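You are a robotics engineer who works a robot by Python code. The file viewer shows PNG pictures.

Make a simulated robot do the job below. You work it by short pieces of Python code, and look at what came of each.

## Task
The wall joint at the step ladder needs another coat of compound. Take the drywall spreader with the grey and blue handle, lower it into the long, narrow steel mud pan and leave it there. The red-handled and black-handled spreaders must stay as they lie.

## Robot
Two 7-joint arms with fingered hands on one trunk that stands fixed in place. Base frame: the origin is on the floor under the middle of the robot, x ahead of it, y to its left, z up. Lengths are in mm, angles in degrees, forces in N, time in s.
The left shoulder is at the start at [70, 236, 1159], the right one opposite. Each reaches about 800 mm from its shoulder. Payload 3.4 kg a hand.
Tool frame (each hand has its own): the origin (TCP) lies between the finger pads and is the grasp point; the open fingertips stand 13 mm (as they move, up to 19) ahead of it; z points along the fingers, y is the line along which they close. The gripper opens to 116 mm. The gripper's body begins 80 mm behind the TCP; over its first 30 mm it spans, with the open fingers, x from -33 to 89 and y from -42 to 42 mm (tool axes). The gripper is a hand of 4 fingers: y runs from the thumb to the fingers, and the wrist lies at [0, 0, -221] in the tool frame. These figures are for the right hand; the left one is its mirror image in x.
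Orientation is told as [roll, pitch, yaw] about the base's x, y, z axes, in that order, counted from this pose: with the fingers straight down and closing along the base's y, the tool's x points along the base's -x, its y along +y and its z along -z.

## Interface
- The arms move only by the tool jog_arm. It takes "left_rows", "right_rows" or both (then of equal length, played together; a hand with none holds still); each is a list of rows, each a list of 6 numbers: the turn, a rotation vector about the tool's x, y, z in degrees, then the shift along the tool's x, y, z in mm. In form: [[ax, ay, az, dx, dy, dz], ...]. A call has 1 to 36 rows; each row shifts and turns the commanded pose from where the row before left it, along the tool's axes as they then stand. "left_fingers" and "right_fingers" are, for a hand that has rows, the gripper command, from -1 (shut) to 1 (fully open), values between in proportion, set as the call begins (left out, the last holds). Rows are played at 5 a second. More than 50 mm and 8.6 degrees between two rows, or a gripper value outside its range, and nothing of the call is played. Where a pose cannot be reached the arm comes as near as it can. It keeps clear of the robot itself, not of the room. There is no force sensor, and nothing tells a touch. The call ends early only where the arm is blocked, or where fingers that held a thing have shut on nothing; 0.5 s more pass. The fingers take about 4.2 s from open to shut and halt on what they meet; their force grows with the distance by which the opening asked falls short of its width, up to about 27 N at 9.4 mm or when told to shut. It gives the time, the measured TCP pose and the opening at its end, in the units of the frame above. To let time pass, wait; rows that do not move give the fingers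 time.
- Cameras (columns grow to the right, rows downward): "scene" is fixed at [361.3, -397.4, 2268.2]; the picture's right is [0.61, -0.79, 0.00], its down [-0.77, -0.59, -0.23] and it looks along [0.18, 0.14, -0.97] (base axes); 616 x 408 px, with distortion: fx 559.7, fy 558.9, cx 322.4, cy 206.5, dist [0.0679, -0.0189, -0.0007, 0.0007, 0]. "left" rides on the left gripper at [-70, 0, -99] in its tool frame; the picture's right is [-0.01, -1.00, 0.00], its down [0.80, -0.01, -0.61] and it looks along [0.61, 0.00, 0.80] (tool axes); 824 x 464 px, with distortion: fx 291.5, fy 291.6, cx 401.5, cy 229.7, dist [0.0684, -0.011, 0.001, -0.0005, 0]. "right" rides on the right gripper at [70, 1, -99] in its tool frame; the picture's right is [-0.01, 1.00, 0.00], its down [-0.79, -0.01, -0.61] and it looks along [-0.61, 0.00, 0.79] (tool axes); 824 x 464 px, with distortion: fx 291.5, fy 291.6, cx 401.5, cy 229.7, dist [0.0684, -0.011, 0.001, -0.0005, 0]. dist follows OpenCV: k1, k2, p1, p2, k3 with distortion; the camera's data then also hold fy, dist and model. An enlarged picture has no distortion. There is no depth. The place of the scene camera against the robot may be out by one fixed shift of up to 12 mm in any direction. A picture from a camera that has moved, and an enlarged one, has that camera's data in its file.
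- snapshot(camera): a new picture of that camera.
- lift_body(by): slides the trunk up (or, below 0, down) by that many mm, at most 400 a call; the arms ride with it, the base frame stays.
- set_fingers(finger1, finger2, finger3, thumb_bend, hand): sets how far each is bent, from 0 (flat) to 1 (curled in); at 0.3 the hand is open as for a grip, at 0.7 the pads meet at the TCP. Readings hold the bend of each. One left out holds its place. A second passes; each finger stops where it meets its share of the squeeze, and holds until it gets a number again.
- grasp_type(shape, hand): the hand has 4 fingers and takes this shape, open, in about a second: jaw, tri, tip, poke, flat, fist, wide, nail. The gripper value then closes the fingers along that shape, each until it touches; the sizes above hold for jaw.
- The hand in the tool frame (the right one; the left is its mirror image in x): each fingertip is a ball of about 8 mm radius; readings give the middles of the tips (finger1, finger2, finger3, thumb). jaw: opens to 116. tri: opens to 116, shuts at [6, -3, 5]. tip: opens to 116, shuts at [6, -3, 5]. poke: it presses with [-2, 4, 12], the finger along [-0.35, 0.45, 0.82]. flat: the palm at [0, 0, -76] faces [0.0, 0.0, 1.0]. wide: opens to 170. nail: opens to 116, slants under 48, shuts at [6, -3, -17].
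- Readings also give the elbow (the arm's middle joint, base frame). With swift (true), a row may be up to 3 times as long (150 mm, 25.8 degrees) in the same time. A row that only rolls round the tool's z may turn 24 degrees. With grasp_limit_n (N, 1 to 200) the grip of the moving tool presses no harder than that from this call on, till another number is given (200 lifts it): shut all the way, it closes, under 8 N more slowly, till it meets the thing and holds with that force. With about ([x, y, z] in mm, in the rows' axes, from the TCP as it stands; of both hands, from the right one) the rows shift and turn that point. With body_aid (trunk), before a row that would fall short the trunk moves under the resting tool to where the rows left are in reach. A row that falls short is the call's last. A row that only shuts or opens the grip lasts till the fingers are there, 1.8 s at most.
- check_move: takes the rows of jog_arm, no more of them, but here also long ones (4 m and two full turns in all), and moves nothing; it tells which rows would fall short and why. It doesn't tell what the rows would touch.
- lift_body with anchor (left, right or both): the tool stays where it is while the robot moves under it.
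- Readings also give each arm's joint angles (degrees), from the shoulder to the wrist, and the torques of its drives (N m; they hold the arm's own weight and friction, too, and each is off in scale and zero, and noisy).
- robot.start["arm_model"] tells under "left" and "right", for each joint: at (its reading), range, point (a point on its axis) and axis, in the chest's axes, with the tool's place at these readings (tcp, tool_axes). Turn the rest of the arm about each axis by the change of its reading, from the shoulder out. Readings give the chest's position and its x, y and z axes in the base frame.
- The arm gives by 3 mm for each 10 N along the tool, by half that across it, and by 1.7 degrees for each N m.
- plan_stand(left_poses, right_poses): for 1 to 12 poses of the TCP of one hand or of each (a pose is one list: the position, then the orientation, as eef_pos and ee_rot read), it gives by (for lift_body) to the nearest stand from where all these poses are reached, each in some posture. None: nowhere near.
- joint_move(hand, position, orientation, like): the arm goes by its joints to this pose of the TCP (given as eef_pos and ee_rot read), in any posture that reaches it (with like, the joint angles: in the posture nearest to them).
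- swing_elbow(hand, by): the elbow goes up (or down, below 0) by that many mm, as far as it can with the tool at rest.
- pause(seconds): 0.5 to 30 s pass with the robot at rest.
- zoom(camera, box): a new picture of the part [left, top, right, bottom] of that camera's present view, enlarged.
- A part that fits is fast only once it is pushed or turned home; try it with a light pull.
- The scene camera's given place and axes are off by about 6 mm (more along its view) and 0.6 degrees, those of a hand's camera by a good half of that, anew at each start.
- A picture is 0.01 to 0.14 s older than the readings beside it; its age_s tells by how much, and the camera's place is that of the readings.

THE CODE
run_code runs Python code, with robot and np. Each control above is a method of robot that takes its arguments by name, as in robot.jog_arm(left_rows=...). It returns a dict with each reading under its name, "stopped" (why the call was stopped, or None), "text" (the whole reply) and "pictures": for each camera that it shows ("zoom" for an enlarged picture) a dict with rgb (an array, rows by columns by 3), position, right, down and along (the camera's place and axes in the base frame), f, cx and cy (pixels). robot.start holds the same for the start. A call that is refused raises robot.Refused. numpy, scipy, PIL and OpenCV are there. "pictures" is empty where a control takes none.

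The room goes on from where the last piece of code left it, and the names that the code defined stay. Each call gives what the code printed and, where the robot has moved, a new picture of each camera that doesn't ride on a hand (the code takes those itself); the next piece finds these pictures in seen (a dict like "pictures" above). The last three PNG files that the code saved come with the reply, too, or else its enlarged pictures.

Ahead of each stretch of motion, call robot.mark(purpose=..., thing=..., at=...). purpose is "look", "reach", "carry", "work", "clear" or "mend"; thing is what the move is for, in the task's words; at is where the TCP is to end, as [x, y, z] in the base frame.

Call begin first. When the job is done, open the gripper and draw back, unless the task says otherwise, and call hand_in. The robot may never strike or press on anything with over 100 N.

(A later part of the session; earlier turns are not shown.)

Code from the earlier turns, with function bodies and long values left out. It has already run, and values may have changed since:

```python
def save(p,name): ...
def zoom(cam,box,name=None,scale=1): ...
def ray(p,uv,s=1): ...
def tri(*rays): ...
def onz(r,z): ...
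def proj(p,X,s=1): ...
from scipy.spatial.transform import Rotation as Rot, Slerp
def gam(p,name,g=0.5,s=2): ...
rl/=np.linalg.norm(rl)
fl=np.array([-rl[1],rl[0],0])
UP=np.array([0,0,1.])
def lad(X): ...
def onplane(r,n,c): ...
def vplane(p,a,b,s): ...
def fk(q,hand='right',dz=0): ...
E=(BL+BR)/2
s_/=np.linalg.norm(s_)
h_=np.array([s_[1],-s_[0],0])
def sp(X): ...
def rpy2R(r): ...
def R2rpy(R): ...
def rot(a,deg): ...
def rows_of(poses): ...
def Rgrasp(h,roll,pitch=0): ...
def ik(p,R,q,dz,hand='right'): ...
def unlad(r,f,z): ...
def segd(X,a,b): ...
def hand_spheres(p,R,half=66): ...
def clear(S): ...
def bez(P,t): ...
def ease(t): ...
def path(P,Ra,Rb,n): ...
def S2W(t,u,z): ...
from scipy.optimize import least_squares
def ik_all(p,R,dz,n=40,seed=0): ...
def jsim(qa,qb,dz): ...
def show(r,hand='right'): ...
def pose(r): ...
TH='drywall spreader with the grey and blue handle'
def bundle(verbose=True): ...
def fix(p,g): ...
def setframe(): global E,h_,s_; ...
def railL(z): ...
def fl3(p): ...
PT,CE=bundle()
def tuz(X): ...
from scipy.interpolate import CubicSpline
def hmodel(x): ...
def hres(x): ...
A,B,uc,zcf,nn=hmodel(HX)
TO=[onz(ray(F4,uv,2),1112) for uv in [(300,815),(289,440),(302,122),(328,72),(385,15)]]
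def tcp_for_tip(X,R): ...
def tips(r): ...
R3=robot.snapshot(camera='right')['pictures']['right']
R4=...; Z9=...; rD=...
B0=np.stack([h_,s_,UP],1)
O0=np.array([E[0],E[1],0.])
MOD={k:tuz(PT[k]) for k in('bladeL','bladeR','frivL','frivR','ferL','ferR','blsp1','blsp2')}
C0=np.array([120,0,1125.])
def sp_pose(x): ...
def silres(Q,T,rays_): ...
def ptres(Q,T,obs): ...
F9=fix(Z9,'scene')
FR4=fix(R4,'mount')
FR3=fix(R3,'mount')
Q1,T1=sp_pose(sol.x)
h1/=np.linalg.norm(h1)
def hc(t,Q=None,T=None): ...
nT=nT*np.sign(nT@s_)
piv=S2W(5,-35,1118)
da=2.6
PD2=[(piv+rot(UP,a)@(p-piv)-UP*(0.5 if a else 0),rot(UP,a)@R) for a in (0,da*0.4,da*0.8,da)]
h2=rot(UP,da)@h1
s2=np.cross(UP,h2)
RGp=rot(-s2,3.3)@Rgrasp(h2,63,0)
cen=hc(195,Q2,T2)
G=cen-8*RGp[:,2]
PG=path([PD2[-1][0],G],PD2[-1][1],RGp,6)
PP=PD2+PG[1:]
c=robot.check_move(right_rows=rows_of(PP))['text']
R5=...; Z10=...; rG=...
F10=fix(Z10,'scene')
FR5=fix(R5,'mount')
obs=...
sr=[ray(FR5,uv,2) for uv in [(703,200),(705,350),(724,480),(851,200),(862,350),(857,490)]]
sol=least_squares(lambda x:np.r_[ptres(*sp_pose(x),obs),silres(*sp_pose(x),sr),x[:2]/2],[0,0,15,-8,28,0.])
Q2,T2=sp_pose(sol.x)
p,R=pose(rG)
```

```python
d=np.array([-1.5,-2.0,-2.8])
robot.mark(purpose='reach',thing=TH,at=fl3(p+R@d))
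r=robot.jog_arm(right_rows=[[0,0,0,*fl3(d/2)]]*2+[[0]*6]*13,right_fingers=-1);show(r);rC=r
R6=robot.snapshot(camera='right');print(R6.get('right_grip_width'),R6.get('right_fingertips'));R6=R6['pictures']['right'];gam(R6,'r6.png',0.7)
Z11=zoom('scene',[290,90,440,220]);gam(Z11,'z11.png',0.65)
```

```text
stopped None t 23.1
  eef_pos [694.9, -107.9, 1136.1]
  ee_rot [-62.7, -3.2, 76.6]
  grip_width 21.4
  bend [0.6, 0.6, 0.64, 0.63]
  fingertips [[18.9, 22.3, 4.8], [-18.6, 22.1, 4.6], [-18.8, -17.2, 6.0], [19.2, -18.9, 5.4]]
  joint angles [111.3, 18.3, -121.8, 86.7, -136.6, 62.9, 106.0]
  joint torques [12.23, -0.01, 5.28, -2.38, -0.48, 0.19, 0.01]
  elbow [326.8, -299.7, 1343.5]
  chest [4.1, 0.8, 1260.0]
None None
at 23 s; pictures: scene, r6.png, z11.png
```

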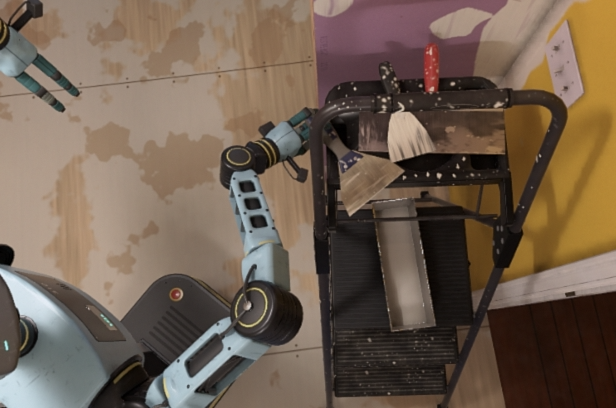

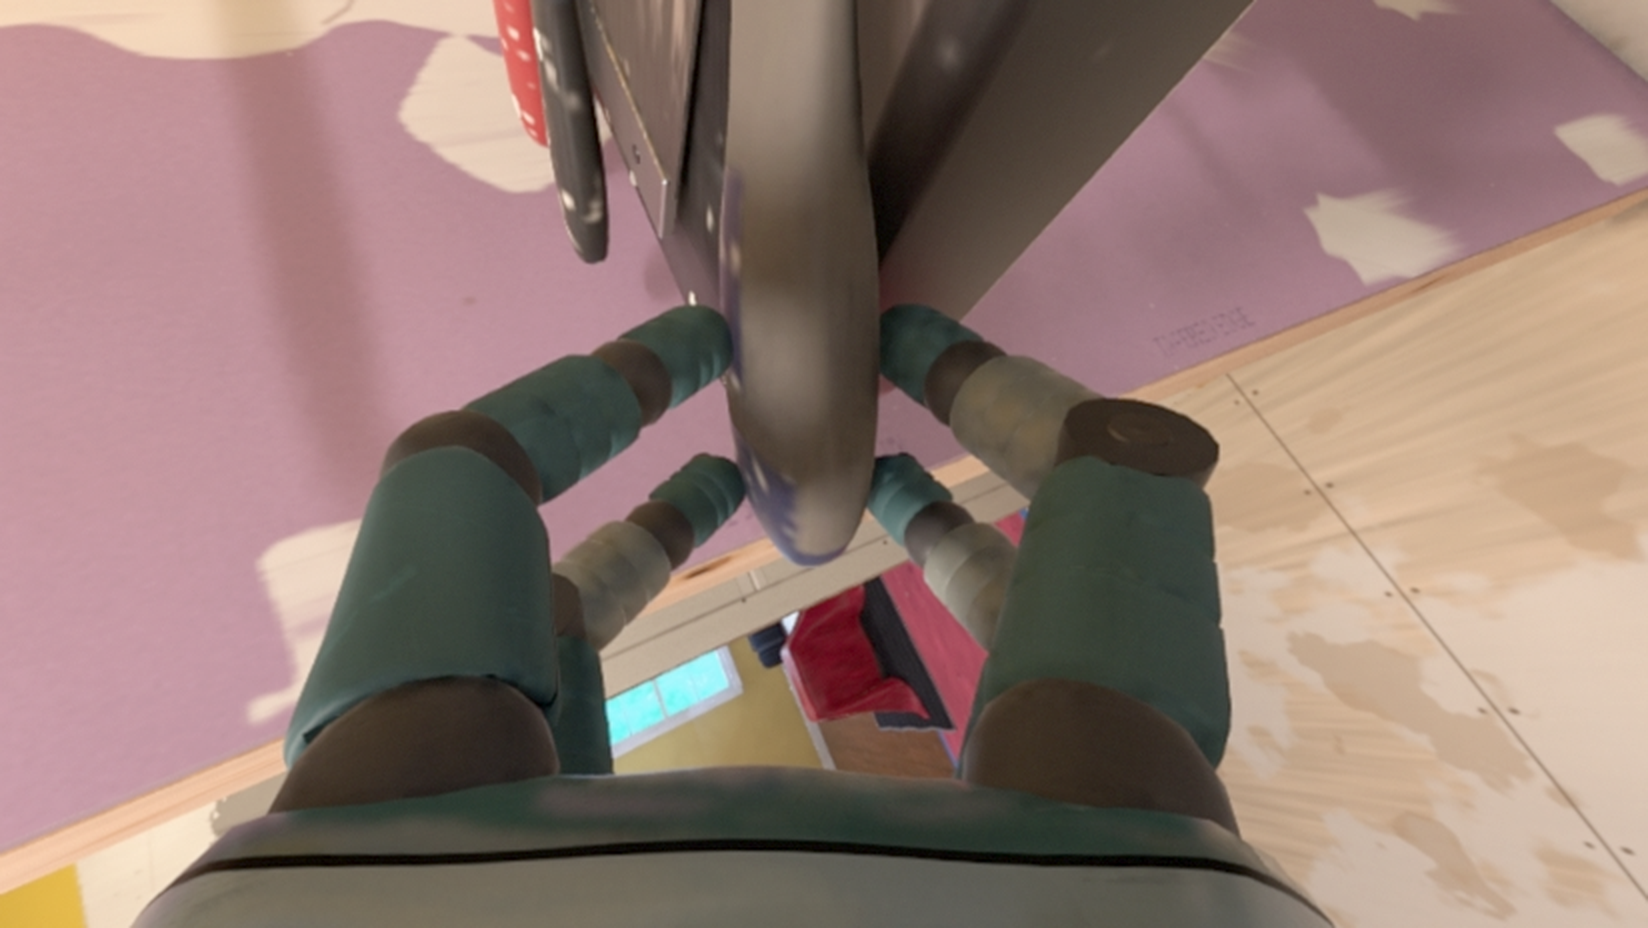

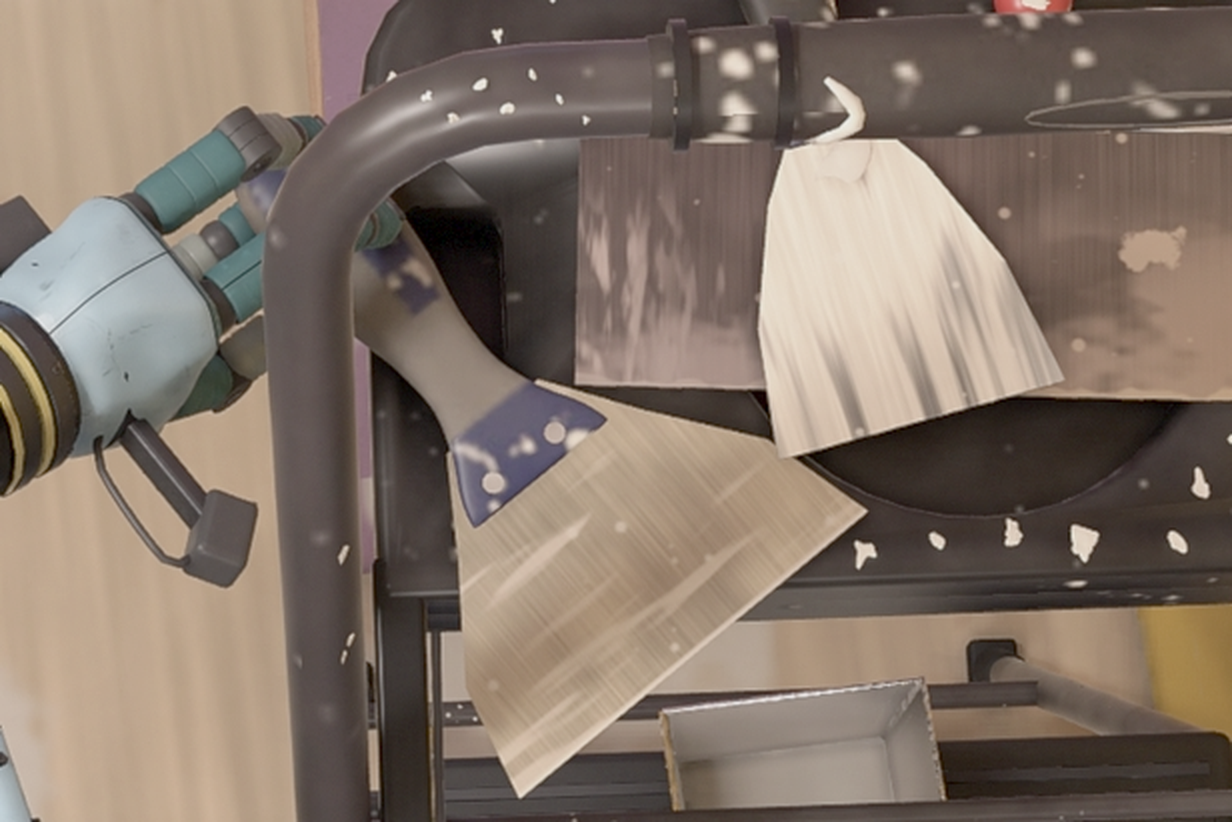

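```python
p,R=pose(rC)
def outline():
    K=[(0,77,1115),(41,67,1118),(105,21,1123.5),(105,-21,1125),(41,-68,1122),(0,-76,1119.7),(0,77,1115)]
    P=[np.array(a)+(np.array(b)-np.array(a))*x for a,b in zip(K[:-1],K[1:]) for x in np.linspace(0,1,12,endpoint=False)]
    H=[np.array([t,uc(t)+A(t)*np.cos(a),zcf(t)+B(t)*np.sin(a)]) for t in (125,150,170,190,210,225,237) for a in np.linspace(0,2*np.pi,16,endpoint=False)]
    return np.array(P),np.array(H)
BLD,HND=outline()
def set_inhand(Q,T,p,R):
    global QI,TI
    QI=R.T@Q;TI=R.T@(T-p)
set_inhand(Q2,T2,p,R)
def held(Pm,p,R): return (Pm@QI.T+TI)@R.T+p
def bclear(p,R): return clear([(c,1,'blade') for c in held(BLD,p,R)])
n=11
PU=[(bez([p,p+16*s2+2*UP,p+15*s2+4*UP,p+12*s2+38*UP,p+8*s2+14*fl+48*UP],ease(i/n)),R) for i in range(n+1)]
for x in PU: print(np.array([(x[0]-p)@s2,(x[0]-p)@h2,(x[0]-p)[2]]),clear(hand_spheres(*x,20)),bclear(*x))
c=robot.check_move(right_rows=rows_of(PU))['text'];print(c)
if c.startswith('every') and min(min(clear(hand_spheres(*x,20))[0],bclear(*x)[0]) for x in PU)>9:
    robot.mark(purpose='carry',thing=TH,at=fl3(PU[-1][0]))
    r=robot.jog_arm(right_rows=rows_of(PU));show(r);rU=r
    R7=robot.snapshot(camera='right')['pictures']['right'];gam(R7,'r7.png',0.7)
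    Z12=zoom('scene',[290,90,440,220]);gam(Z12,'z12.png',0.65)
```

```text
[0. 0. 0.] (20, 'cam', 'rail0') (46, 'blade', 'rail0')
[3.  0.  0.4] (20, 'cam', 'rail0') (43, 'blade', 'rail0')
[6.5 0.  1.2] (20, 'cam', 'rail0') (39, 'blade', 'rail0')
[9.7 0.  2.9] (20, 'cam', 'rail0') (36, 'blade', 'rail0')
[11.8  0.1  6. ] (19, 'cam', 'rail0') (33, 'blade', 'rail0')
[12.7  0.4 11.2] (18, 'cam', 'rail0') (31, 'blade', 'rail0')
[12.2  1.1 18.2] (17, 'cam', 'rail0') (30, 'blade', 'rail0')
[10.6  2.3 26.4] (15, 'cam', 'rail0') (29, 'blade', 'rail0')
[ 8.   4.2 34.5] (14, 'cam', 'rail0') (30, 'blade', 'rail0')
[ 5.   6.6 41.2] (13, 'cam', 'rail0') (31, 'blade', 'rail0')
[ 2.   9.1 45.6] (14, 'cam', 'rail0') (32, 'blade', 'rail0')
[-0.3 11.2 48. ] (14, 'cam', 'rail0') (33, 'blade', 'rail0')
every row is in reach
right fingertips at the last pose, as now bent (base frame): [[686.0, -113.0, 1161.0], [695.0, -76.0, 1163.0], [712.0, -82.0, 1198.0], [704.0, -119.0, 1198.0]]
stopped None t 25.8
  eef_pos [697.2, -96.2, 1181.6]
  ee_rot [-62.8, -3.2, 76.6]
  grip_width 20.2
  bend [0.64, 0.66, 0.66, 0.63]
  fingertips [[19.2, 17.3, 3.5], [-19.3, 15.0, 3.0], [-19.0, -13.9, 3.7], [19.8, -15.2, 2.5]]
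  joint angles [114.4, 17.2, -118.0, 84.4, -131.2, 64.6, 99.9]
  joint torques [13.3, 0.33, 5.93, -3.15, -0.92, 0.17, -0.12]
  elbow [317.8, -290.3, 1359.6]
  chest [4.6, 0.8, 1260.0]
at 26 s; pictures: scene, r7.png, z12.png
```

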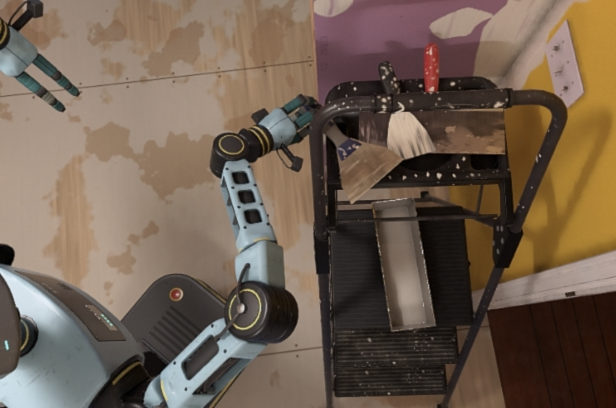

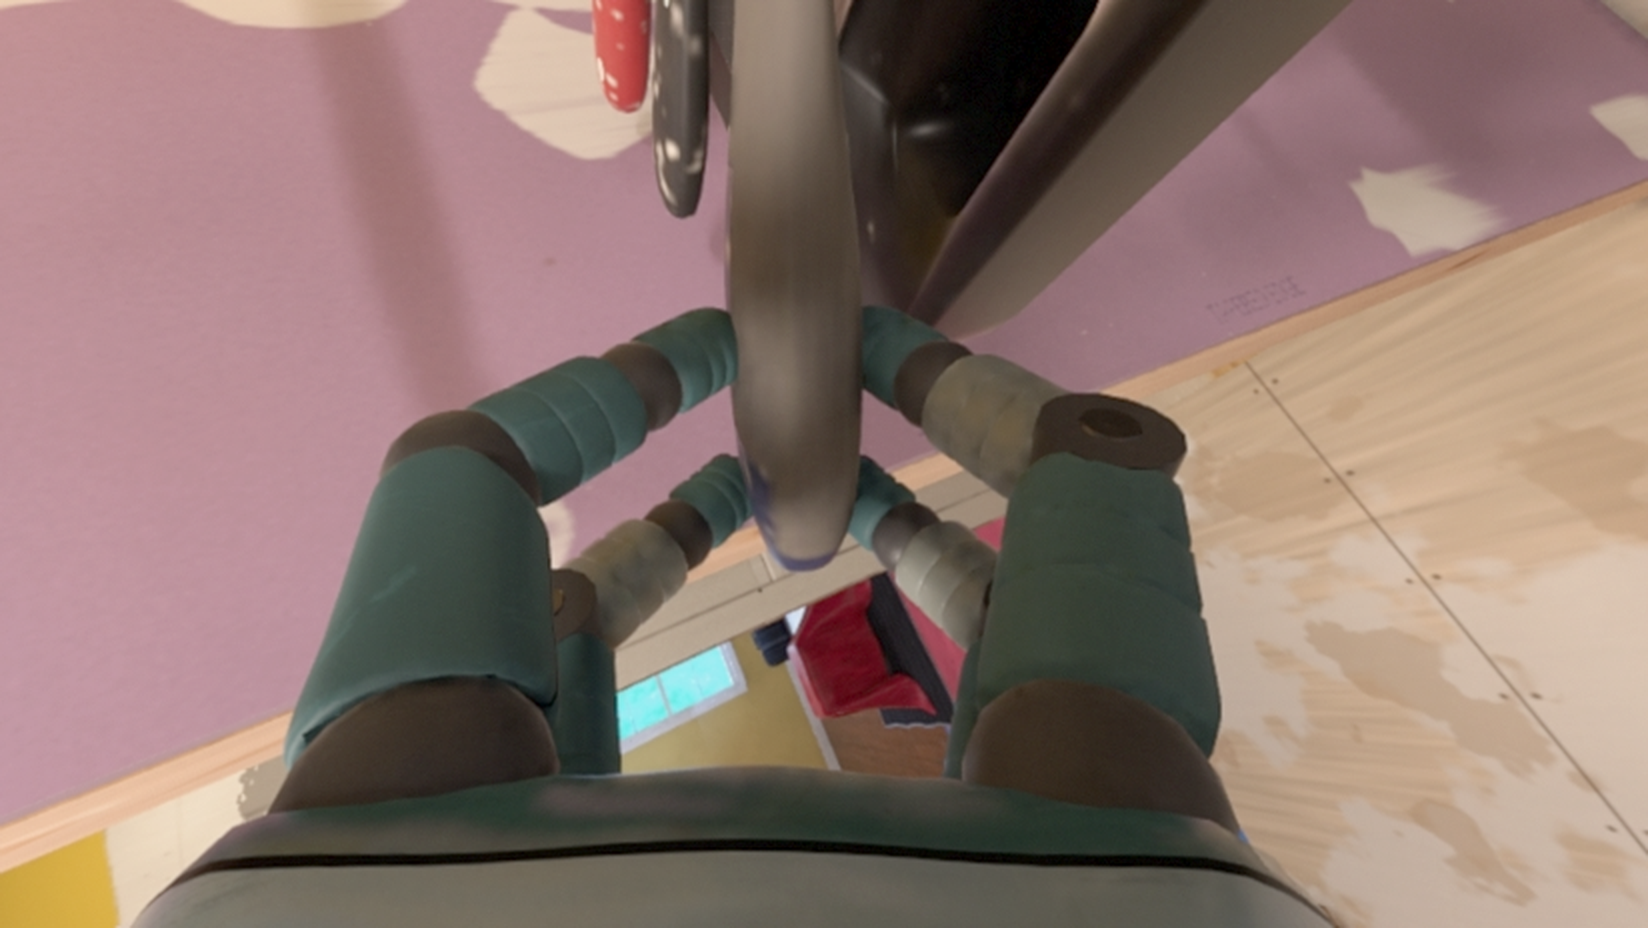

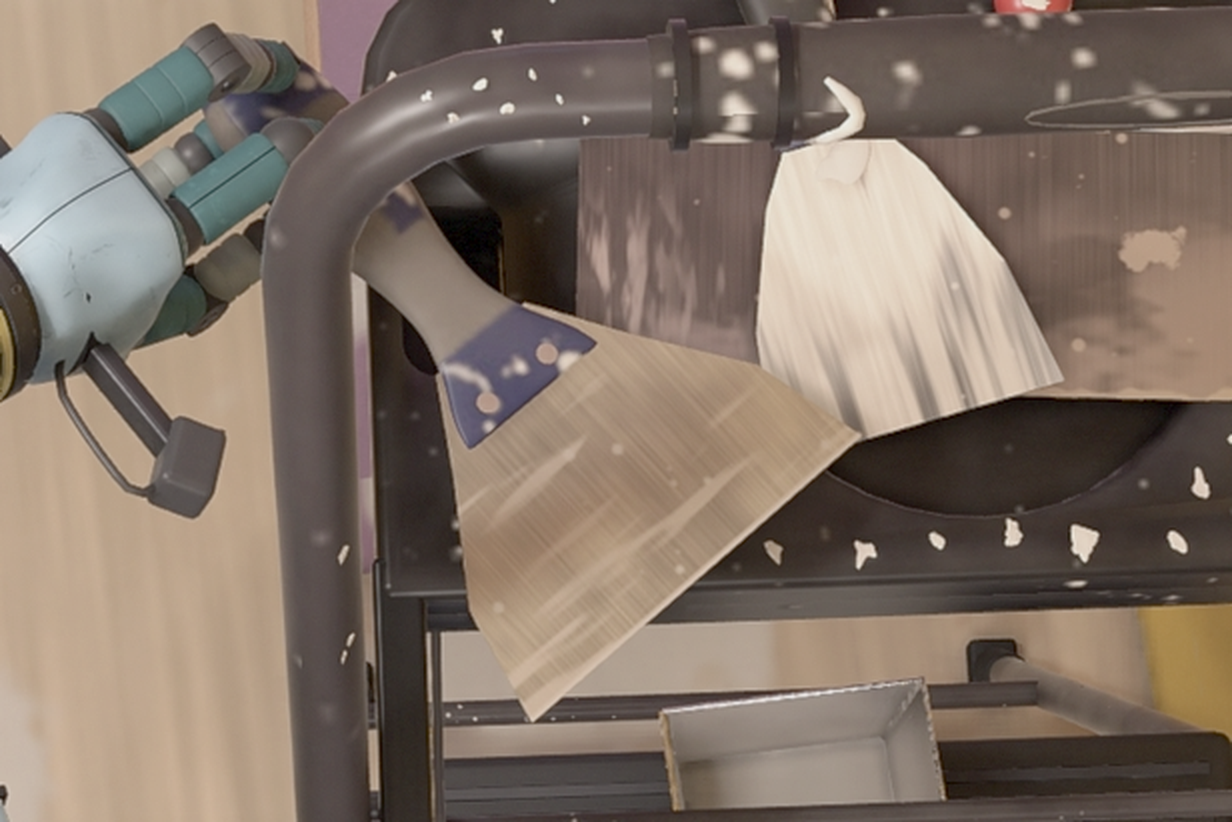

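```python
F12=fix(Z12,'scene');FR7=fix(R7,'mount')
MOD['hsp']=np.array([160.3,-1.8,1139.5]);MOD['hcorner']=np.array([147.2,0.4,1136.9])
obs=[(k,ray(F12,uv,2)) for k,uv in dict(bladeL=(533,721),bladeR=(862,435),frivL=(486,402),frivR=(546,353),ferL=(470,449),ferR=(598,343),blsp1=(618,449),blsp2=(679,569),hcorner=(402,234)).items()]
sr=[ray(FR7,uv,2) for uv in [(728,200),(730,350),(742,470),(851,200),(863,350),(859,470)]]
p,R=pose(rU)
for r0 in (0,25):
    sol=least_squares(lambda x:np.r_[ptres(*sp_pose(x),obs),silres(*sp_pose(x),sr)],[r0,0,16,0,28,45.]);print(sol.x,sol.cost,sol.fun[-6:])
    Q3,T3=sp_pose(sol.x);set_inhand(Q3,T3,p,R)
    for k in('bladeL','bladeR'): print(k,Q3@MOD[k]+T3,QI@MOD[k]+TI)
    for t in (176,195,214): print(t,R.T@(hc(t,Q3,T3)-p))
L1=robot.snapshot(camera='left')['pictures']['left'];print(proj(L1,p))
```

```text
[10.4  0.9 19.4  2.  27.9 46.4] 1.546487054478273 [-0.6 -0.3  0.1 -0.9  0.  -0.2]
bladeL [ 595.1 -278.3 1173.4] [200.9  23.4 -52.2]
bladeR [ 743.8 -303.5 1150.6] [192.3 -24.6  92.3]
176 [20.5 -0.7  9.6]
195 [ 1.5 -0.6  8.5]
214 [-17.5  -0.5   7.3]
[10.4  0.9 19.4  2.  27.9 46.4] 1.5464870544622533 [-0.6 -0.3  0.1 -0.9  0.  -0.2]
bladeL [ 595.1 -278.3 1173.4] [200.9  23.4 -52.2]
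bladeR [ 743.8 -303.5 1150.6] [192.3 -24.6  92.3]
176 [20.5 -0.7  9.6]
195 [ 1.5 -0.6  8.5]
214 [-17.5  -0.5   7.3]
[[-33268.3  29683.2]]
at 26 s; pictures: none, as the robot has not moved
```

```python
p,R=pose(rU)
pn=(PT['panNL']+PT['panNR'])/2;pf=(PT['panFL']+PT['panFR'])/2;pa=pf-pn;pa[2]=0;pa/=np.linalg.norm(pa);pr=np.cross(pa,UP)
def pan(X): return np.array([(X-pn)@pa,(X-pn)@pr,X[2]])
def P2W(a,b,z): return np.array([*(pn+a*pa+b*pr)[:2],z])
dy=(np.degrees(np.arctan2(pa[1],pa[0])-np.arctan2(R[1,0],R[0,0])))%360;print(dy,lad(P2W(25,0,1150)))
WP=np.array([[*lad(p),0,63],[510,520,1204,0,63],[455,543,1208,-3,61],[370,510,1206,-3,52],[295,420,1202,2,38],[305,275,1195,16,25],[430,120,1185,52,15],[600,50,1175,102,11],[*lad(P2W(22,-5,1170)),dy,10]])
seg=np.linalg.norm(np.diff(WP,axis=0)*[1,1,1,4,4],axis=1)*np.array([1.9,1.6,1.3,1.1,1,1,1,1]);sk=np.r_[0,np.cumsum(seg)];sk/=sk[-1]
cs=CubicSpline(sk,WP,bc_type='natural')
n=36
def ease2(t): return 0.35*(3*t*t-2*t**3)+0.65*t
w=np.minimum(1,np.minimum(np.arange(1,n+1)/3.5,np.arange(n,0,-1)/4));ss=np.r_[0,np.cumsum(w)]/w.sum()
PC=[]
for s in ss:
    v=cs(s);PC.append((unlad(*v[:3]),rot(UP,v[3])@rot(h2,63-v[4])@R))
q=np.array(rU['right_joint angles'])
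for x in PC:
    q,e=ik(*x,q,100);Bw=held(BLD,*x);lo=Bw[Bw[:,2].argmin()]
    print(x[0],clear(hand_spheres(*x,20)),bclear(*x),'low',lad(lo),q.round(0),round(e))
rw=np.array(rows_of(PC));print(np.linalg.norm(rw[:,:3],axis=1).max(),np.linalg.norm(rw[:,3:],axis=1).max())
print(robot.check_move(right_rows=rows_of(PC))['text'])
```

```text
148.14807464053666 [ 756.8   58.9 1150. ]
[ 697.2  -96.2 1181.6] (16, 'cam', 'rail0') (37, 'blade', 'rail0') low [ 709.7  376.  1150.7] [ 114.   17. -118.   83. -131.   64.   99.] 0
[ 701.8  -92.4 1184.8] (18, 'cam', 'rail0') (39, 'blade', 'rail0') low [ 709.9  382.3 1153.9] [ 113.   16. -118.   81. -130.   63.   98.] 0
[ 710.7  -84.5 1191. ] (24, 'cam', 'rail0') (43, 'blade', 'rail0') low [ 709.9  394.8 1160.3] [ 113.   13. -117.   77. -129.   63.   96.] 0
[ 721.4  -71.  1199.2] (35, 'cam', 'rail0') (45, 'blade', 'rail0') low [ 706.5  411.8 1168.5] [ 112.   10. -116.   71. -127.   62.   93.] 0
[ 726.7  -50.7 1205.5] (53, 'cam', 'rail0') (39, 'blade', 'rail0') low [ 693.1  426.7 1174.5] [ 111.    5. -115.   65. -125.   63.   91.] 0
[ 722.1  -25.7 1207.9] (77, 'cam', 'rail0') (23, 'blade', 'rail0') low [ 668.4  434.6 1175.9] [ 110.   -0. -114.   59. -123.   65.   90.] 0
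[ 708.8   -1.3 1208. ] (103, 'cam', 'rail0') (20, 'blade', 'rail0') low [ 638.1  435.4 1173.9] [ 110.   -5. -113.   56. -121.   68.   91.] 0
[ 687.9   18.  1207.5] (124, 'cam', 'rail0') (33, 'blade', 'rail0') low [ 607.4  429.  1169.9] [ 111.   -7. -111.   57. -119.   72.   91.] 0
[ 661.2   32.3 1206.9] (142, 'cam', 'rail0') (43, 'blade', 'rail0') low [ 577.6  416.6 1164.5] [ 112.   -7. -109.   61. -116.   76.   92.] 0
[ 630.3   42.7 1206. ] (159, 'cam', 'rail0') (50, 'blade', 'rail0') low [ 548.5  399.7 1158.1] [ 114.   -5. -106.   67. -113.   79.   94.] 0
[ 596.8   49.8 1205.1] (176, 'cam', 'rail0') (55, 'blade', 'rail0') low [ 520.4  379.3 1151.3] [ 115.   -3. -104.   73. -110.   83.   95.] 0
[ 562.3   52.3 1204. ] (191, 'cam', 'rail0') (58, 'blade', 'rail0') low [ 495.5  356.  1144.4] [ 117.   -1. -101.   80. -106.   85.   97.] 0
[ 527.9   48.1 1202.7] (201, 'finger', 'rail0') (58, 'blade', 'rail0') low [ 476.4  329.7 1137.7] [ 117.    3.  -98.   87. -102.   87.   98.] 0
[ 494.9   35.3 1201.2] (201, 'finger', 'rail0') (53, 'blade', 'rail0') low [ 465.8  300.6 1131.2] [118.   9. -96.  96. -98.  89.  99.] 0
[ 464.6   14.1 1199.5] (196, 'finger', 'rail0') (48, 'blade', 'rail0') low [ 464.3  269.9 1125.2] [118.  15. -93. 104. -95.  89.  98.] 0
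[ 437.5  -13.3 1197.6] (188, 'finger', 'rail0') (45, 'blade', 'rail0') low [ 470.7  239.7 1119.7] [118.  23. -91. 113. -91.  89.  96.] 0
[ 414.5  -44.6 1195.7] (179, 'finger', 'rail0') (46, 'blade', 'rail0') low [ 483.2  212.3 1114.8] [118.  32. -89. 121. -88.  89.  91.] 0
[ 396.3  -77.5 1193.9] (169, 'finger', 'rail0') (52, 'blade', 'rail0') low [ 500.5  189.8 1110.6] [117.  41. -87. 127. -84.  89.  84.] 0
[ 383.  -110.9 1192.2] (160, 'finger', 'rail0') (60, 'blade', 'hingeL') low [ 521.2  172.8 1106.8] [116.  50. -86. 131. -81.  89.  74.] 0
[ 373.9 -144.4 1190.5] (151, 'finger', 'rail0') (64, 'blade', 'hingeL') low [ 544.   161.2 1103.6] [115.  59. -84. 134. -78.  89.  62.] 0
[ 368.6 -177.7 1188.8] (144, 'finger', 'rail0') (68, 'blade', 'hingeL') low [ 567.9  154.5 1100.7] [114.  67. -83. 134. -75.  90.  49.] 0
[ 366.5 -210.6 1187.2] (139, 'finger', 'rail0') (74, 'blade', 'hingeL') low [ 591.8  152.2 1098. ] [113.  74. -83. 133. -72.  92.  35.] 0
[ 367.1 -242.7 1185.5] (137, 'finger', 'rail0') (82, 'blade', 'hingeL') low [ 614.5  153.7 1095.6] [112.  80. -83. 131. -71.  94.  21.] 0
[ 369.9 -273.7 1183.9] (138, 'finger', 'rail0') (91, 'blade', 'hingeL') low [ 635.2  158.3 1093.2] [111.  83. -83. 127. -70.  96.   7.] 0
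[ 374.6 -303.5 1182.2] (141, 'finger', 'rail0') (101, 'blade', 'hingeL') low [ 653.3  165.3 1091. ] [110.  86. -84. 122. -70.  98.  -7.] 0
[ 381.1 -332.  1180.6] (146, 'finger', 'rail0') (111, 'blade', 'hingeL') low [ 668.6  174.2 1088.9] [109.  86. -84. 117. -70. 101. -20.] 0
[ 389.6 -359.2 1178.9] (153, 'finger', 'rail0') (119, 'blade', 'hingeL') low [ 681.   184.4 1086.9] [109.  86. -85. 111. -71. 103. -34.] 0
[ 399.9 -385.1 1177.4] (162, 'finger', 'hingeL') (127, 'blade', 'hingeL') low [ 690.5  195.3 1085.1] [108.  84. -85. 104. -72. 106. -47.] 0
[ 412.  -409.6 1176. ] (169, 'finger', 'hingeL') (134, 'blade', 'hingeL') low [ 697.4  206.3 1083.4] [107.  82. -86.  97. -73. 108. -60.] 0
[ 426.  -432.7 1174.8] (178, 'finger', 'hingeL') (140, 'blade', 'hingeL') low [ 701.9  217.  1082. ] [107.  79. -86.  89. -75. 110. -73.] 0
[ 441.6 -454.4 1173.7] (188, 'finger', 'hingeL') (145, 'blade', 'hingeL') low [ 704.4  226.8 1080.7] [106.  75. -87.  79. -78. 111. -86.] 0
[ 458.6 -474.9 1172.7] (199, 'finger', 'hingeL') (149, 'blade', 'hingeL') low [ 705.5  235.  1079.7] [ 106.   69.  -88.   69.  -81.  113. -100.] 0
[ 476.8 -494.6 1171.9] (212, 'finger', 'hingeL') (154, 'blade', 'hingeL') low [ 705.5  241.  1078.7] [ 106.   63.  -88.   57.  -84.  113. -115.] 0
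[ 495.7 -513.6 1171.1] (226, 'finger', 'hingeL') (158, 'blade', 'hingeL') low [ 705.1  244.2 1077.9] [ 106.   54.  -90.   40.  -88.  114. -132.] 0
[ 510.2 -527.6 1170.5] (237, 'finger', 'hingeL') (159, 'blade', 'hingeL') low [ 704.8  244.5 1077.3] [ 106.   39.  -93.   11.  -92.  113. -154.] 1
[ 520.  -536.9 1170.2] (234, 'cam', 'rail7') (159, 'blade', 'hingeL') low [ 704.7  243.7 1076.9] [ 105.   36.  -79.    6. -108.  113. -161.] 17
[ 524.8 -541.5 1170. ] (231, 'cam', 'rail7') (159, 'blade', 'hingeL') low [ 704.8  242.9 1076.7] [ 104.   36.  -56.    6. -131.  115. -164.] 36
8.122854478316748 38.85848174726203
right hand would fall short: row 35, 36 (row 35: joint 6 at its end (1 is at the shoulder); short by 13.0 mm and 4.0 degrees; no clear posture reaches the last pose from here; it does with the tool turned by [-2.0, -30.0, -3.0] degrees about the base axes; with body_aid the robot looks for a place from which the rows are in reach)
right fingertips at the last pose, as now bent (base frame): [[548.0, -541.0, 1164.0], [518.0, -565.0, 1167.0], [499.0, -544.0, 1170.0], [527.0, -518.0, 1170.0]]
at 26 s; pictures: scene
```

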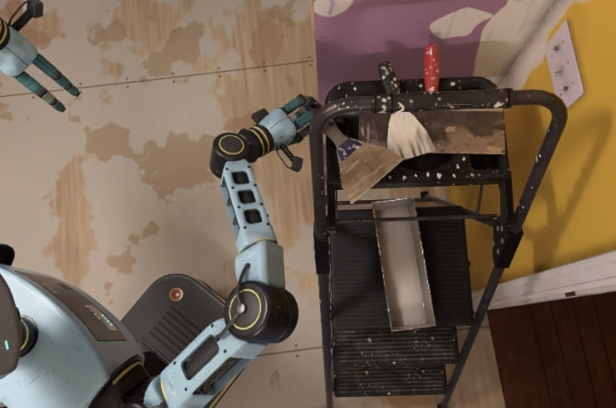

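```python
WP=np.array([[*lad(p),0,63],[512,523,1205,0,63],[457,548,1209,-3,61],[372,510,1207,-3,52],[300,420,1204,1,38],[318,275,1198,13,25],[455,135,1185,48,13],[615,62,1160,100,3],[*lad(P2W(22,-5,1125)),dy,-5]])
seg=np.linalg.norm(np.diff(WP,axis=0)*[1,1,1,4,4],axis=1)*np.array([1.9,1.6,1.3,1.1,1,1,1,1]);sk=np.r_[0,np.cumsum(seg)];sk/=sk[-1]
cs=CubicSpline(sk,WP,bc_type='natural')
PC=[]
for s in ss:
    v=cs(s);PC.append((unlad(*v[:3]),rot(UP,v[3])@rot(h2,63-v[4])@R))
q=np.array(rU['right_joint angles'])
for i,x in enumerate(PC):
    q,e=ik(*x,q,100);Bw=held(BLD,*x);lo=Bw[Bw[:,2].argmin()]
    if i%2==0 or i<8:print(x[0],clear(hand_spheres(*x,20)),bclear(*x),'low',lad(lo),q.round(0),round(e))
rw=np.array(rows_of(PC));print(np.linalg.norm(rw[:,:3],axis=1).max(),np.linalg.norm(rw[:,3:],axis=1).max())
print(robot.check_move(right_rows=rows_of(PC))['text'])
pe,Re=PC[-1]
print([pan(held(MOD[k],pe,Re)) for k in('bladeL','bladeR')],'rod',pan(PT['rod1']+125*rl),'tray front',pan(PT['sp1']))
for dz in range(0,300,40): print(dz,bclear(pe-UP*dz,Re))
```

```text
[ 697.2  -96.2 1181.6] (16, 'cam', 'rail0') (37, 'blade', 'rail0') low [ 709.7  376.  1150.7] [ 114.   17. -118.   83. -131.   64.   99.] 0
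[ 702.1  -92.7 1184.8] (18, 'cam', 'rail0') (39, 'blade', 'rail0') low [ 710.3  382.4 1153.9] [ 113.   16. -118.   81. -130.   63.   98.] 0
[ 711.5  -85.3 1191.1] (23, 'cam', 'rail0') (44, 'blade', 'rail0') low [ 711.1  395.  1160.3] [ 113.   13. -117.   77. -129.   62.   96.] 0
[ 723.3  -72.5 1199.4] (34, 'cam', 'rail0') (48, 'blade', 'rail0') low [ 708.9  412.4 1168.6] [ 112.   10. -116.   71. -127.   62.   93.] 0
[ 730.4  -52.8 1206.1] (52, 'cam', 'rail0') (43, 'blade', 'rail0') low [ 697.3  428.6 1175. ] [ 111.    5. -115.   64. -125.   62.   91.] 0
[ 727.9  -27.6 1208.8] (75, 'cam', 'rail0') (28, 'blade', 'rail0') low [ 673.8  438.4 1176.9] [ 110.   -1. -114.   57. -123.   64.   89.] 0
[ 716.    -2.5 1209. ] (101, 'cam', 'rail0') (23, 'blade', 'rail0') low [ 644.   440.7 1175.3] [ 109.   -6. -113.   54. -121.   67.   89.] 0
[ 695.7   16.9 1208.6] (121, 'cam', 'rail0') (33, 'blade', 'rail0') low [ 613.7  434.6 1171.5] [ 110.   -8. -111.   54. -119.   71.   90.] 0
[ 668.7   30.5 1207.9] (138, 'cam', 'rail0') (42, 'blade', 'rail0') low [ 584.2  421.4 1166.4] [ 112.   -7. -109.   59. -117.   75.   91.] 0
[ 603.3   46.7 1206.4] (171, 'cam', 'rail0') (52, 'blade', 'rail0') low [ 527.   381.8 1153.6] [ 115.   -3. -104.   72. -110.   82.   95.] 0
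[ 534.1   45.5 1204.6] (197, 'finger', 'rail0') (54, 'blade', 'rail0') low [ 481.   330.2 1140.1] [ 118.    3.  -99.   86. -102.   87.   98.] 0
[ 470.8    9.9 1202.1] (189, 'finger', 'rail0') (44, 'blade', 'rail0') low [ 468.4  266.2 1128.1] [118.  15. -94. 103. -95.  90.  99.] 0
[ 422.5  -52.8 1198.8] (168, 'finger', 'rail0') (48, 'blade', 'rail0') low [ 490.6  204.  1118. ] [118.  32. -90. 119. -88.  90.  92.] 0
[ 396.5 -122.3 1195. ] (143, 'finger', 'rail0') (62, 'blade', 'rail0') low [ 535.   163.9 1109.5] [117.  51. -87. 129. -81.  90.  74.] 0
[ 389.8 -190.4 1190.7] (123, 'finger', 'rail0') (74, 'blade', 'hingeL') low [ 589.4  148.9 1101.9] [114.  66. -85. 130. -76.  91.  49.] 0
[ 394.4 -254.9 1185.7] (115, 'finger', 'rail0') (95, 'blade', 'hingeL') low [ 642.4  152.1 1094.4] [112.  76. -85. 124. -73.  95.  21.] 0
[ 403.5 -313.9 1179.8] (122, 'finger', 'rail0') (118, 'blade', 'hingeL') low [ 684.2  165.5 1086.5] [110.  80. -86. 115. -73. 100.  -6.] 0
[ 416.  -367.  1172.6] (139, 'finger', 'rail0') (138, 'blade', 'hingeL') low [ 712.5  184.7 1077.8] [109.  79. -87. 105. -75. 105. -32.] 0
[ 433.5 -414.7 1163.9] (157, 'finger', 'hingeL') (153, 'blade', 'hingeL') low [ 728.2  206.  1067.9] [108.  77. -89.  95. -80. 108. -57.] 0
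[ 456.8 -457.3 1153.4] (175, 'finger', 'hingeL') (164, 'blade', 'hingeL') low [ 734.2  226.1 1056.4] [106.  73. -90.  84. -86. 107. -82.] 0
[ 485.4 -496.  1141.3] (196, 'finger', 'hingeL') (146, 'blade', 'rod') low [ 733.9  240.8 1043.6] [ 105.   69.  -91.   73.  -91.  104. -107.] 0
[ 512.8 -528.  1130. ] (218, 'finger', 'hingeL') (133, 'blade', 'rod') low [ 731.2  245.7 1031.8] [ 103.   64.  -93.   61.  -94.  100. -129.] 0
[ 524.8 -541.5 1125. ] (228, 'finger', 'hingeL') (129, 'blade', 'rod') low [ 729.9  245.  1026.7] [ 103.   62.  -93.   56.  -94.   97. -139.] 0
8.571099781255082 39.893289427619784
every row is in reach
right fingertips at the last pose, as now bent (base frame): [[549.0, -542.0, 1123.0], [519.0, -566.0, 1124.0], [500.0, -544.0, 1121.0], [527.0, -518.0, 1121.0]]
[array([ 222.9,   24.3, 1174.5]), array([ 212.7,  -11. , 1026.4])] rod [266.6  13.2 902.8] tray front [ 308.6   54.7 1117.4]
0 (129, 'blade', 'rod')
40 (94, 'blade', 'rod')
80 (64, 'blade', 'rod')
120 (49, 'blade', 'rod')
160 (46, 'blade', 'rod')
200 (43, 'blade', 'rod')
240 (39, 'blade', 'rod')
280 (37, 'blade', 'rod')
at 26 s; pictures: scene
```

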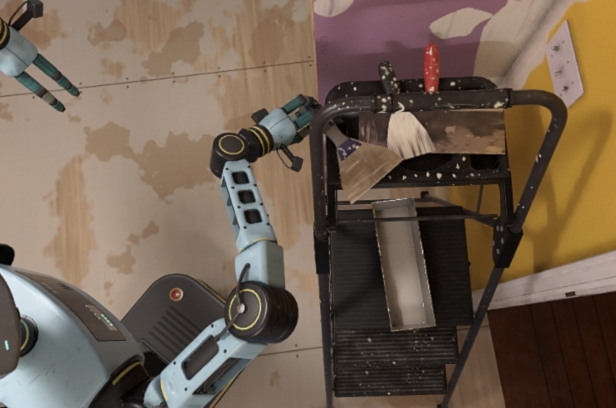

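```python
robot.mark(purpose='carry',thing=TH,at=fl3(PC[-1][0]))
r=robot.jog_arm(right_rows=rows_of(PC));show(r);rA=r
R8=robot.snapshot(camera='right')['pictures']['right'];gam(R8,'r8.png',0.7)
Z13=zoom('scene',[340,190,480,340]);gam(Z13,'z13.png',0.7)
Z14=zoom('scene',[300,30,540,230]);gam(Z14,'z14.png',0.45)
```

```text
stopped None t 33.7
  eef_pos [522.5, -546.0, 1126.4]
  ee_rot [5.3, -1.4, -138.4]
  grip_width 18.7
  bend [0.64, 0.66, 0.66, 0.63]
  fingertips [[19.5, 16.2, 3.8], [-19.3, 15.0, 3.0], [-19.0, -13.9, 3.7], [18.4, -15.7, 3.2]]
  joint angles [102.4, 63.2, -91.6, 57.5, -95.1, 97.8, -138.2]
  joint torques [11.14, -2.05, 5.43, 0.3, 0.01, -0.13, 0.05]
  elbow [213.5, -466.1, 1294.0]
  chest [3.5, -0.4, 1259.3]
at 34 s; pictures: scene, r8.png, z13.png, z14.png
```

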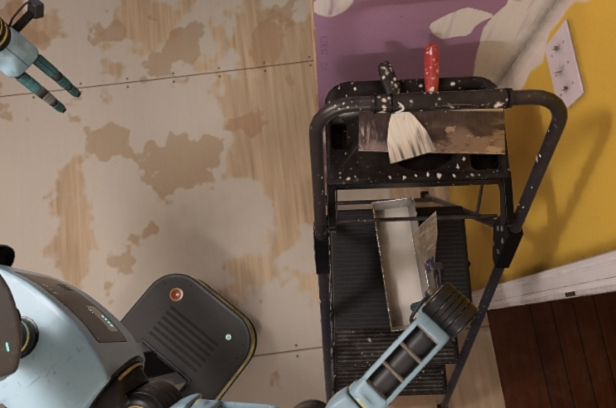

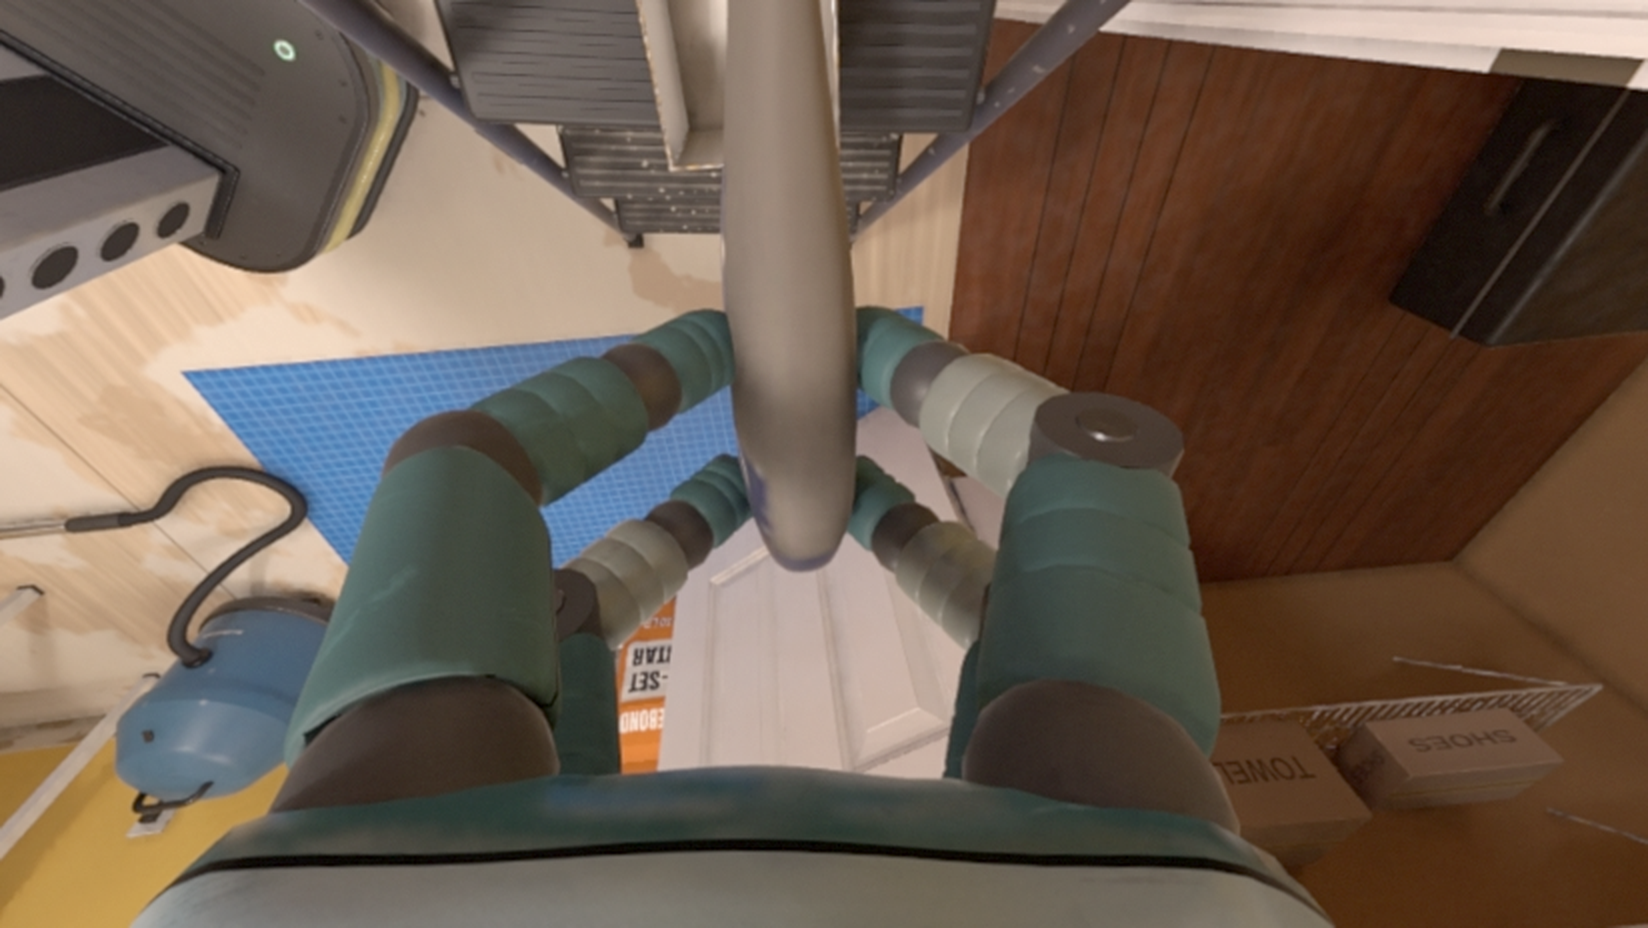

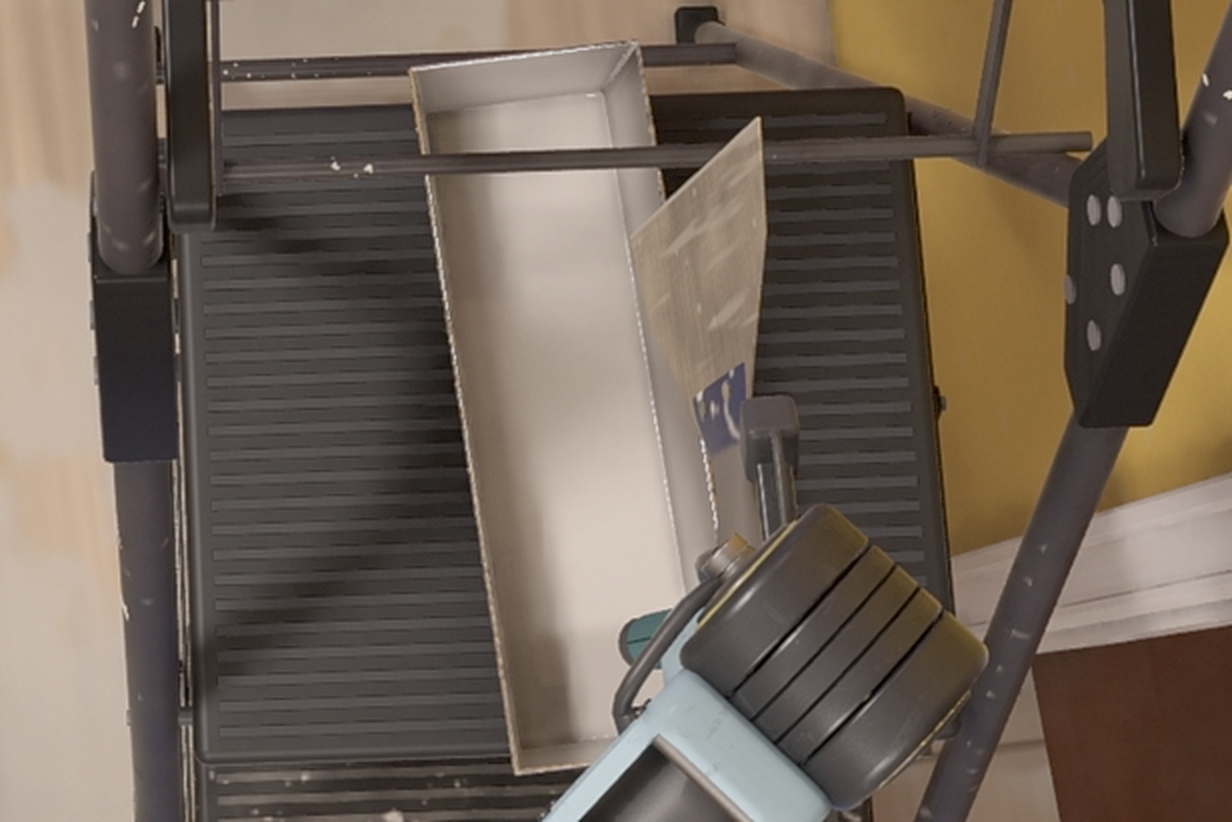

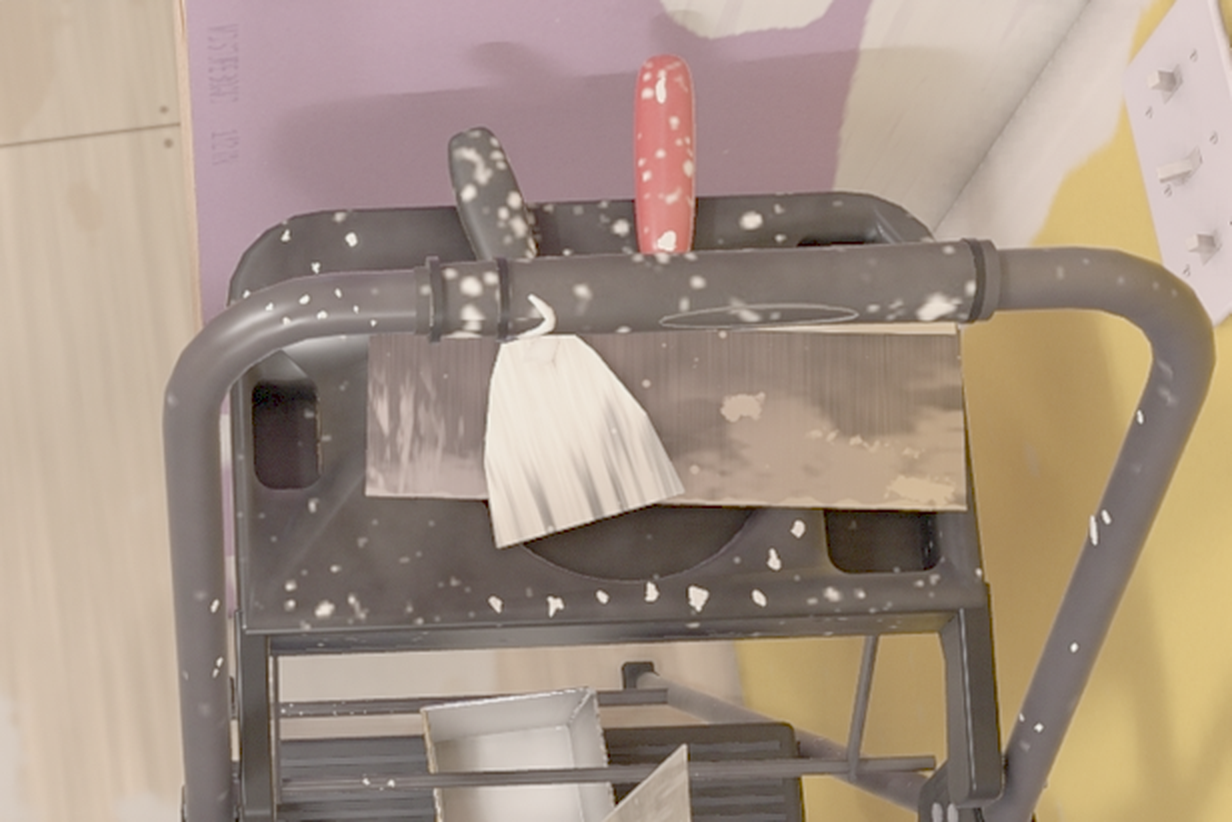

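```python
p,R=pose(rA);F13=fix(Z13,'scene');FR8=fix(R8,'mount')
print('pred',[proj(F13,held(MOD[k],p,R),2)[0] for k in('bladeL','bladeR','ferL','ferR')])
print('pan NL from hand cam',pan(onz(ray(FR8,(668,170),2),777.3)),pan(PT['panNL']),'bottom NL',pan(onz(ray(FR8,(690,131),2),714.5)),'right rim',pan(onz(ray(FR8,(838,20),2),777.3)),'left rim',pan(onz(ray(FR8,(638,10),2),777.3)))
def refit(p,R,obs,sr):
    c=np.array([195,0,1131.])
    def f(x):
        Q=R@QI@Rot.from_rotvec(np.radians(x[:3])).as_matrix();return Q,held(c,p,R)+x[3:]-Q@c
    sol=least_squares(lambda x:np.r_[ptres(*f(x),obs)/1.5,silres(*f(x),sr)/0.7,x[:3]/5,x[3:]/1.5],np.ones(6)*0.1);print(sol.x,sol.cost)
    return f(sol.x)
Q4,T4=refit(p,R,[(k,ray(F13,uv,2)) for k,uv in dict(bladeL=(760,116),bladeR=(630,237),ferL=(745,362),ferR=(693,399)).items()],[ray(FR8,uv,2) for uv in [(722,200),(730,350),(742,470),(845,200),(857,350),(855,470)]])
set_inhand(Q4,T4,p,R)
print([pan(held(MOD[k],p,R)) for k in('bladeL','bladeR')],pan(p),pan(held(np.array([239,0,1133.]),p,R)))
for dz in range(0,320,40): print(dz,bclear(p-UP*dz,R))
```

```text
pred [array([771.6, 123.9]), array([622.2, 237.3]), array([745. , 367.4]), array([688.1, 402.7])]
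pan NL from hand cam [ -4.4 -65.4 777.3] [ -0.2 -57.6 777.3] bottom NL [  6.8 -51.9 714.5] right rim [ 67.3  52.7 777.3] left rim [ 78.6 -64.3 777.3]
[ 3.1 -0.3  0.4  0.1  2.  -0.9] 8.850353206892978
[array([ 220. ,   21.8, 1174.7]), array([ 208.5,   -5.2, 1024.9])] [  17.2   -3.4 1126.4] [ -23.9   -6.7 1120.3]
0 (129, 'blade', 'rod')
40 (95, 'blade', 'rod')
80 (66, 'blade', 'rod')
120 (53, 'blade', 'rod')
160 (49, 'blade', 'rod')
200 (46, 'blade', 'rod')
240 (42, 'blade', 'rod')
280 (40, 'blade', 'rod')
at 34 s; pictures: none, as the robot has not moved
```

```python
robot.mark(purpose='carry',thing=TH,at=fl3(p-270*UP))
r=robot.lift_body(by=-270);show(r);rL=r
R9=robot.snapshot(camera='right')['pictures']['right'];gam(R9,'r9.png',0.8)
Z15=zoom('scene',[340,190,480,340]);gam(Z15,'z15.png',0.7)
ZR7=zoom('right',[270,50,520,190]);gam(ZR7,'zr7.png',0.9)
```

```text
stopped None t 37.5
  eef_pos [521.5, -545.5, 856.1]
  ee_rot [5.2, -1.1, -138.5]
  grip_width 18.7
  bend [0.64, 0.66, 0.66, 0.63]
  fingertips [[19.5, 16.2, 3.8], [-19.3, 15.0, 3.0], [-19.0, -13.9, 3.7], [18.4, -15.7, 3.2]]
  joint angles [104.2, 63.1, -94.4, 57.5, -93.5, 97.0, -138.1]
  joint torques [10.33, -2.18, 5.46, -0.06, 0.12, -0.18, 0.03]
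  elbow [215.5, -467.3, 1024.8]
  chest [2.7, -1.2, 988.1]
at 37 s; pictures: scene, r9.png, z15.png, zr7.png
```

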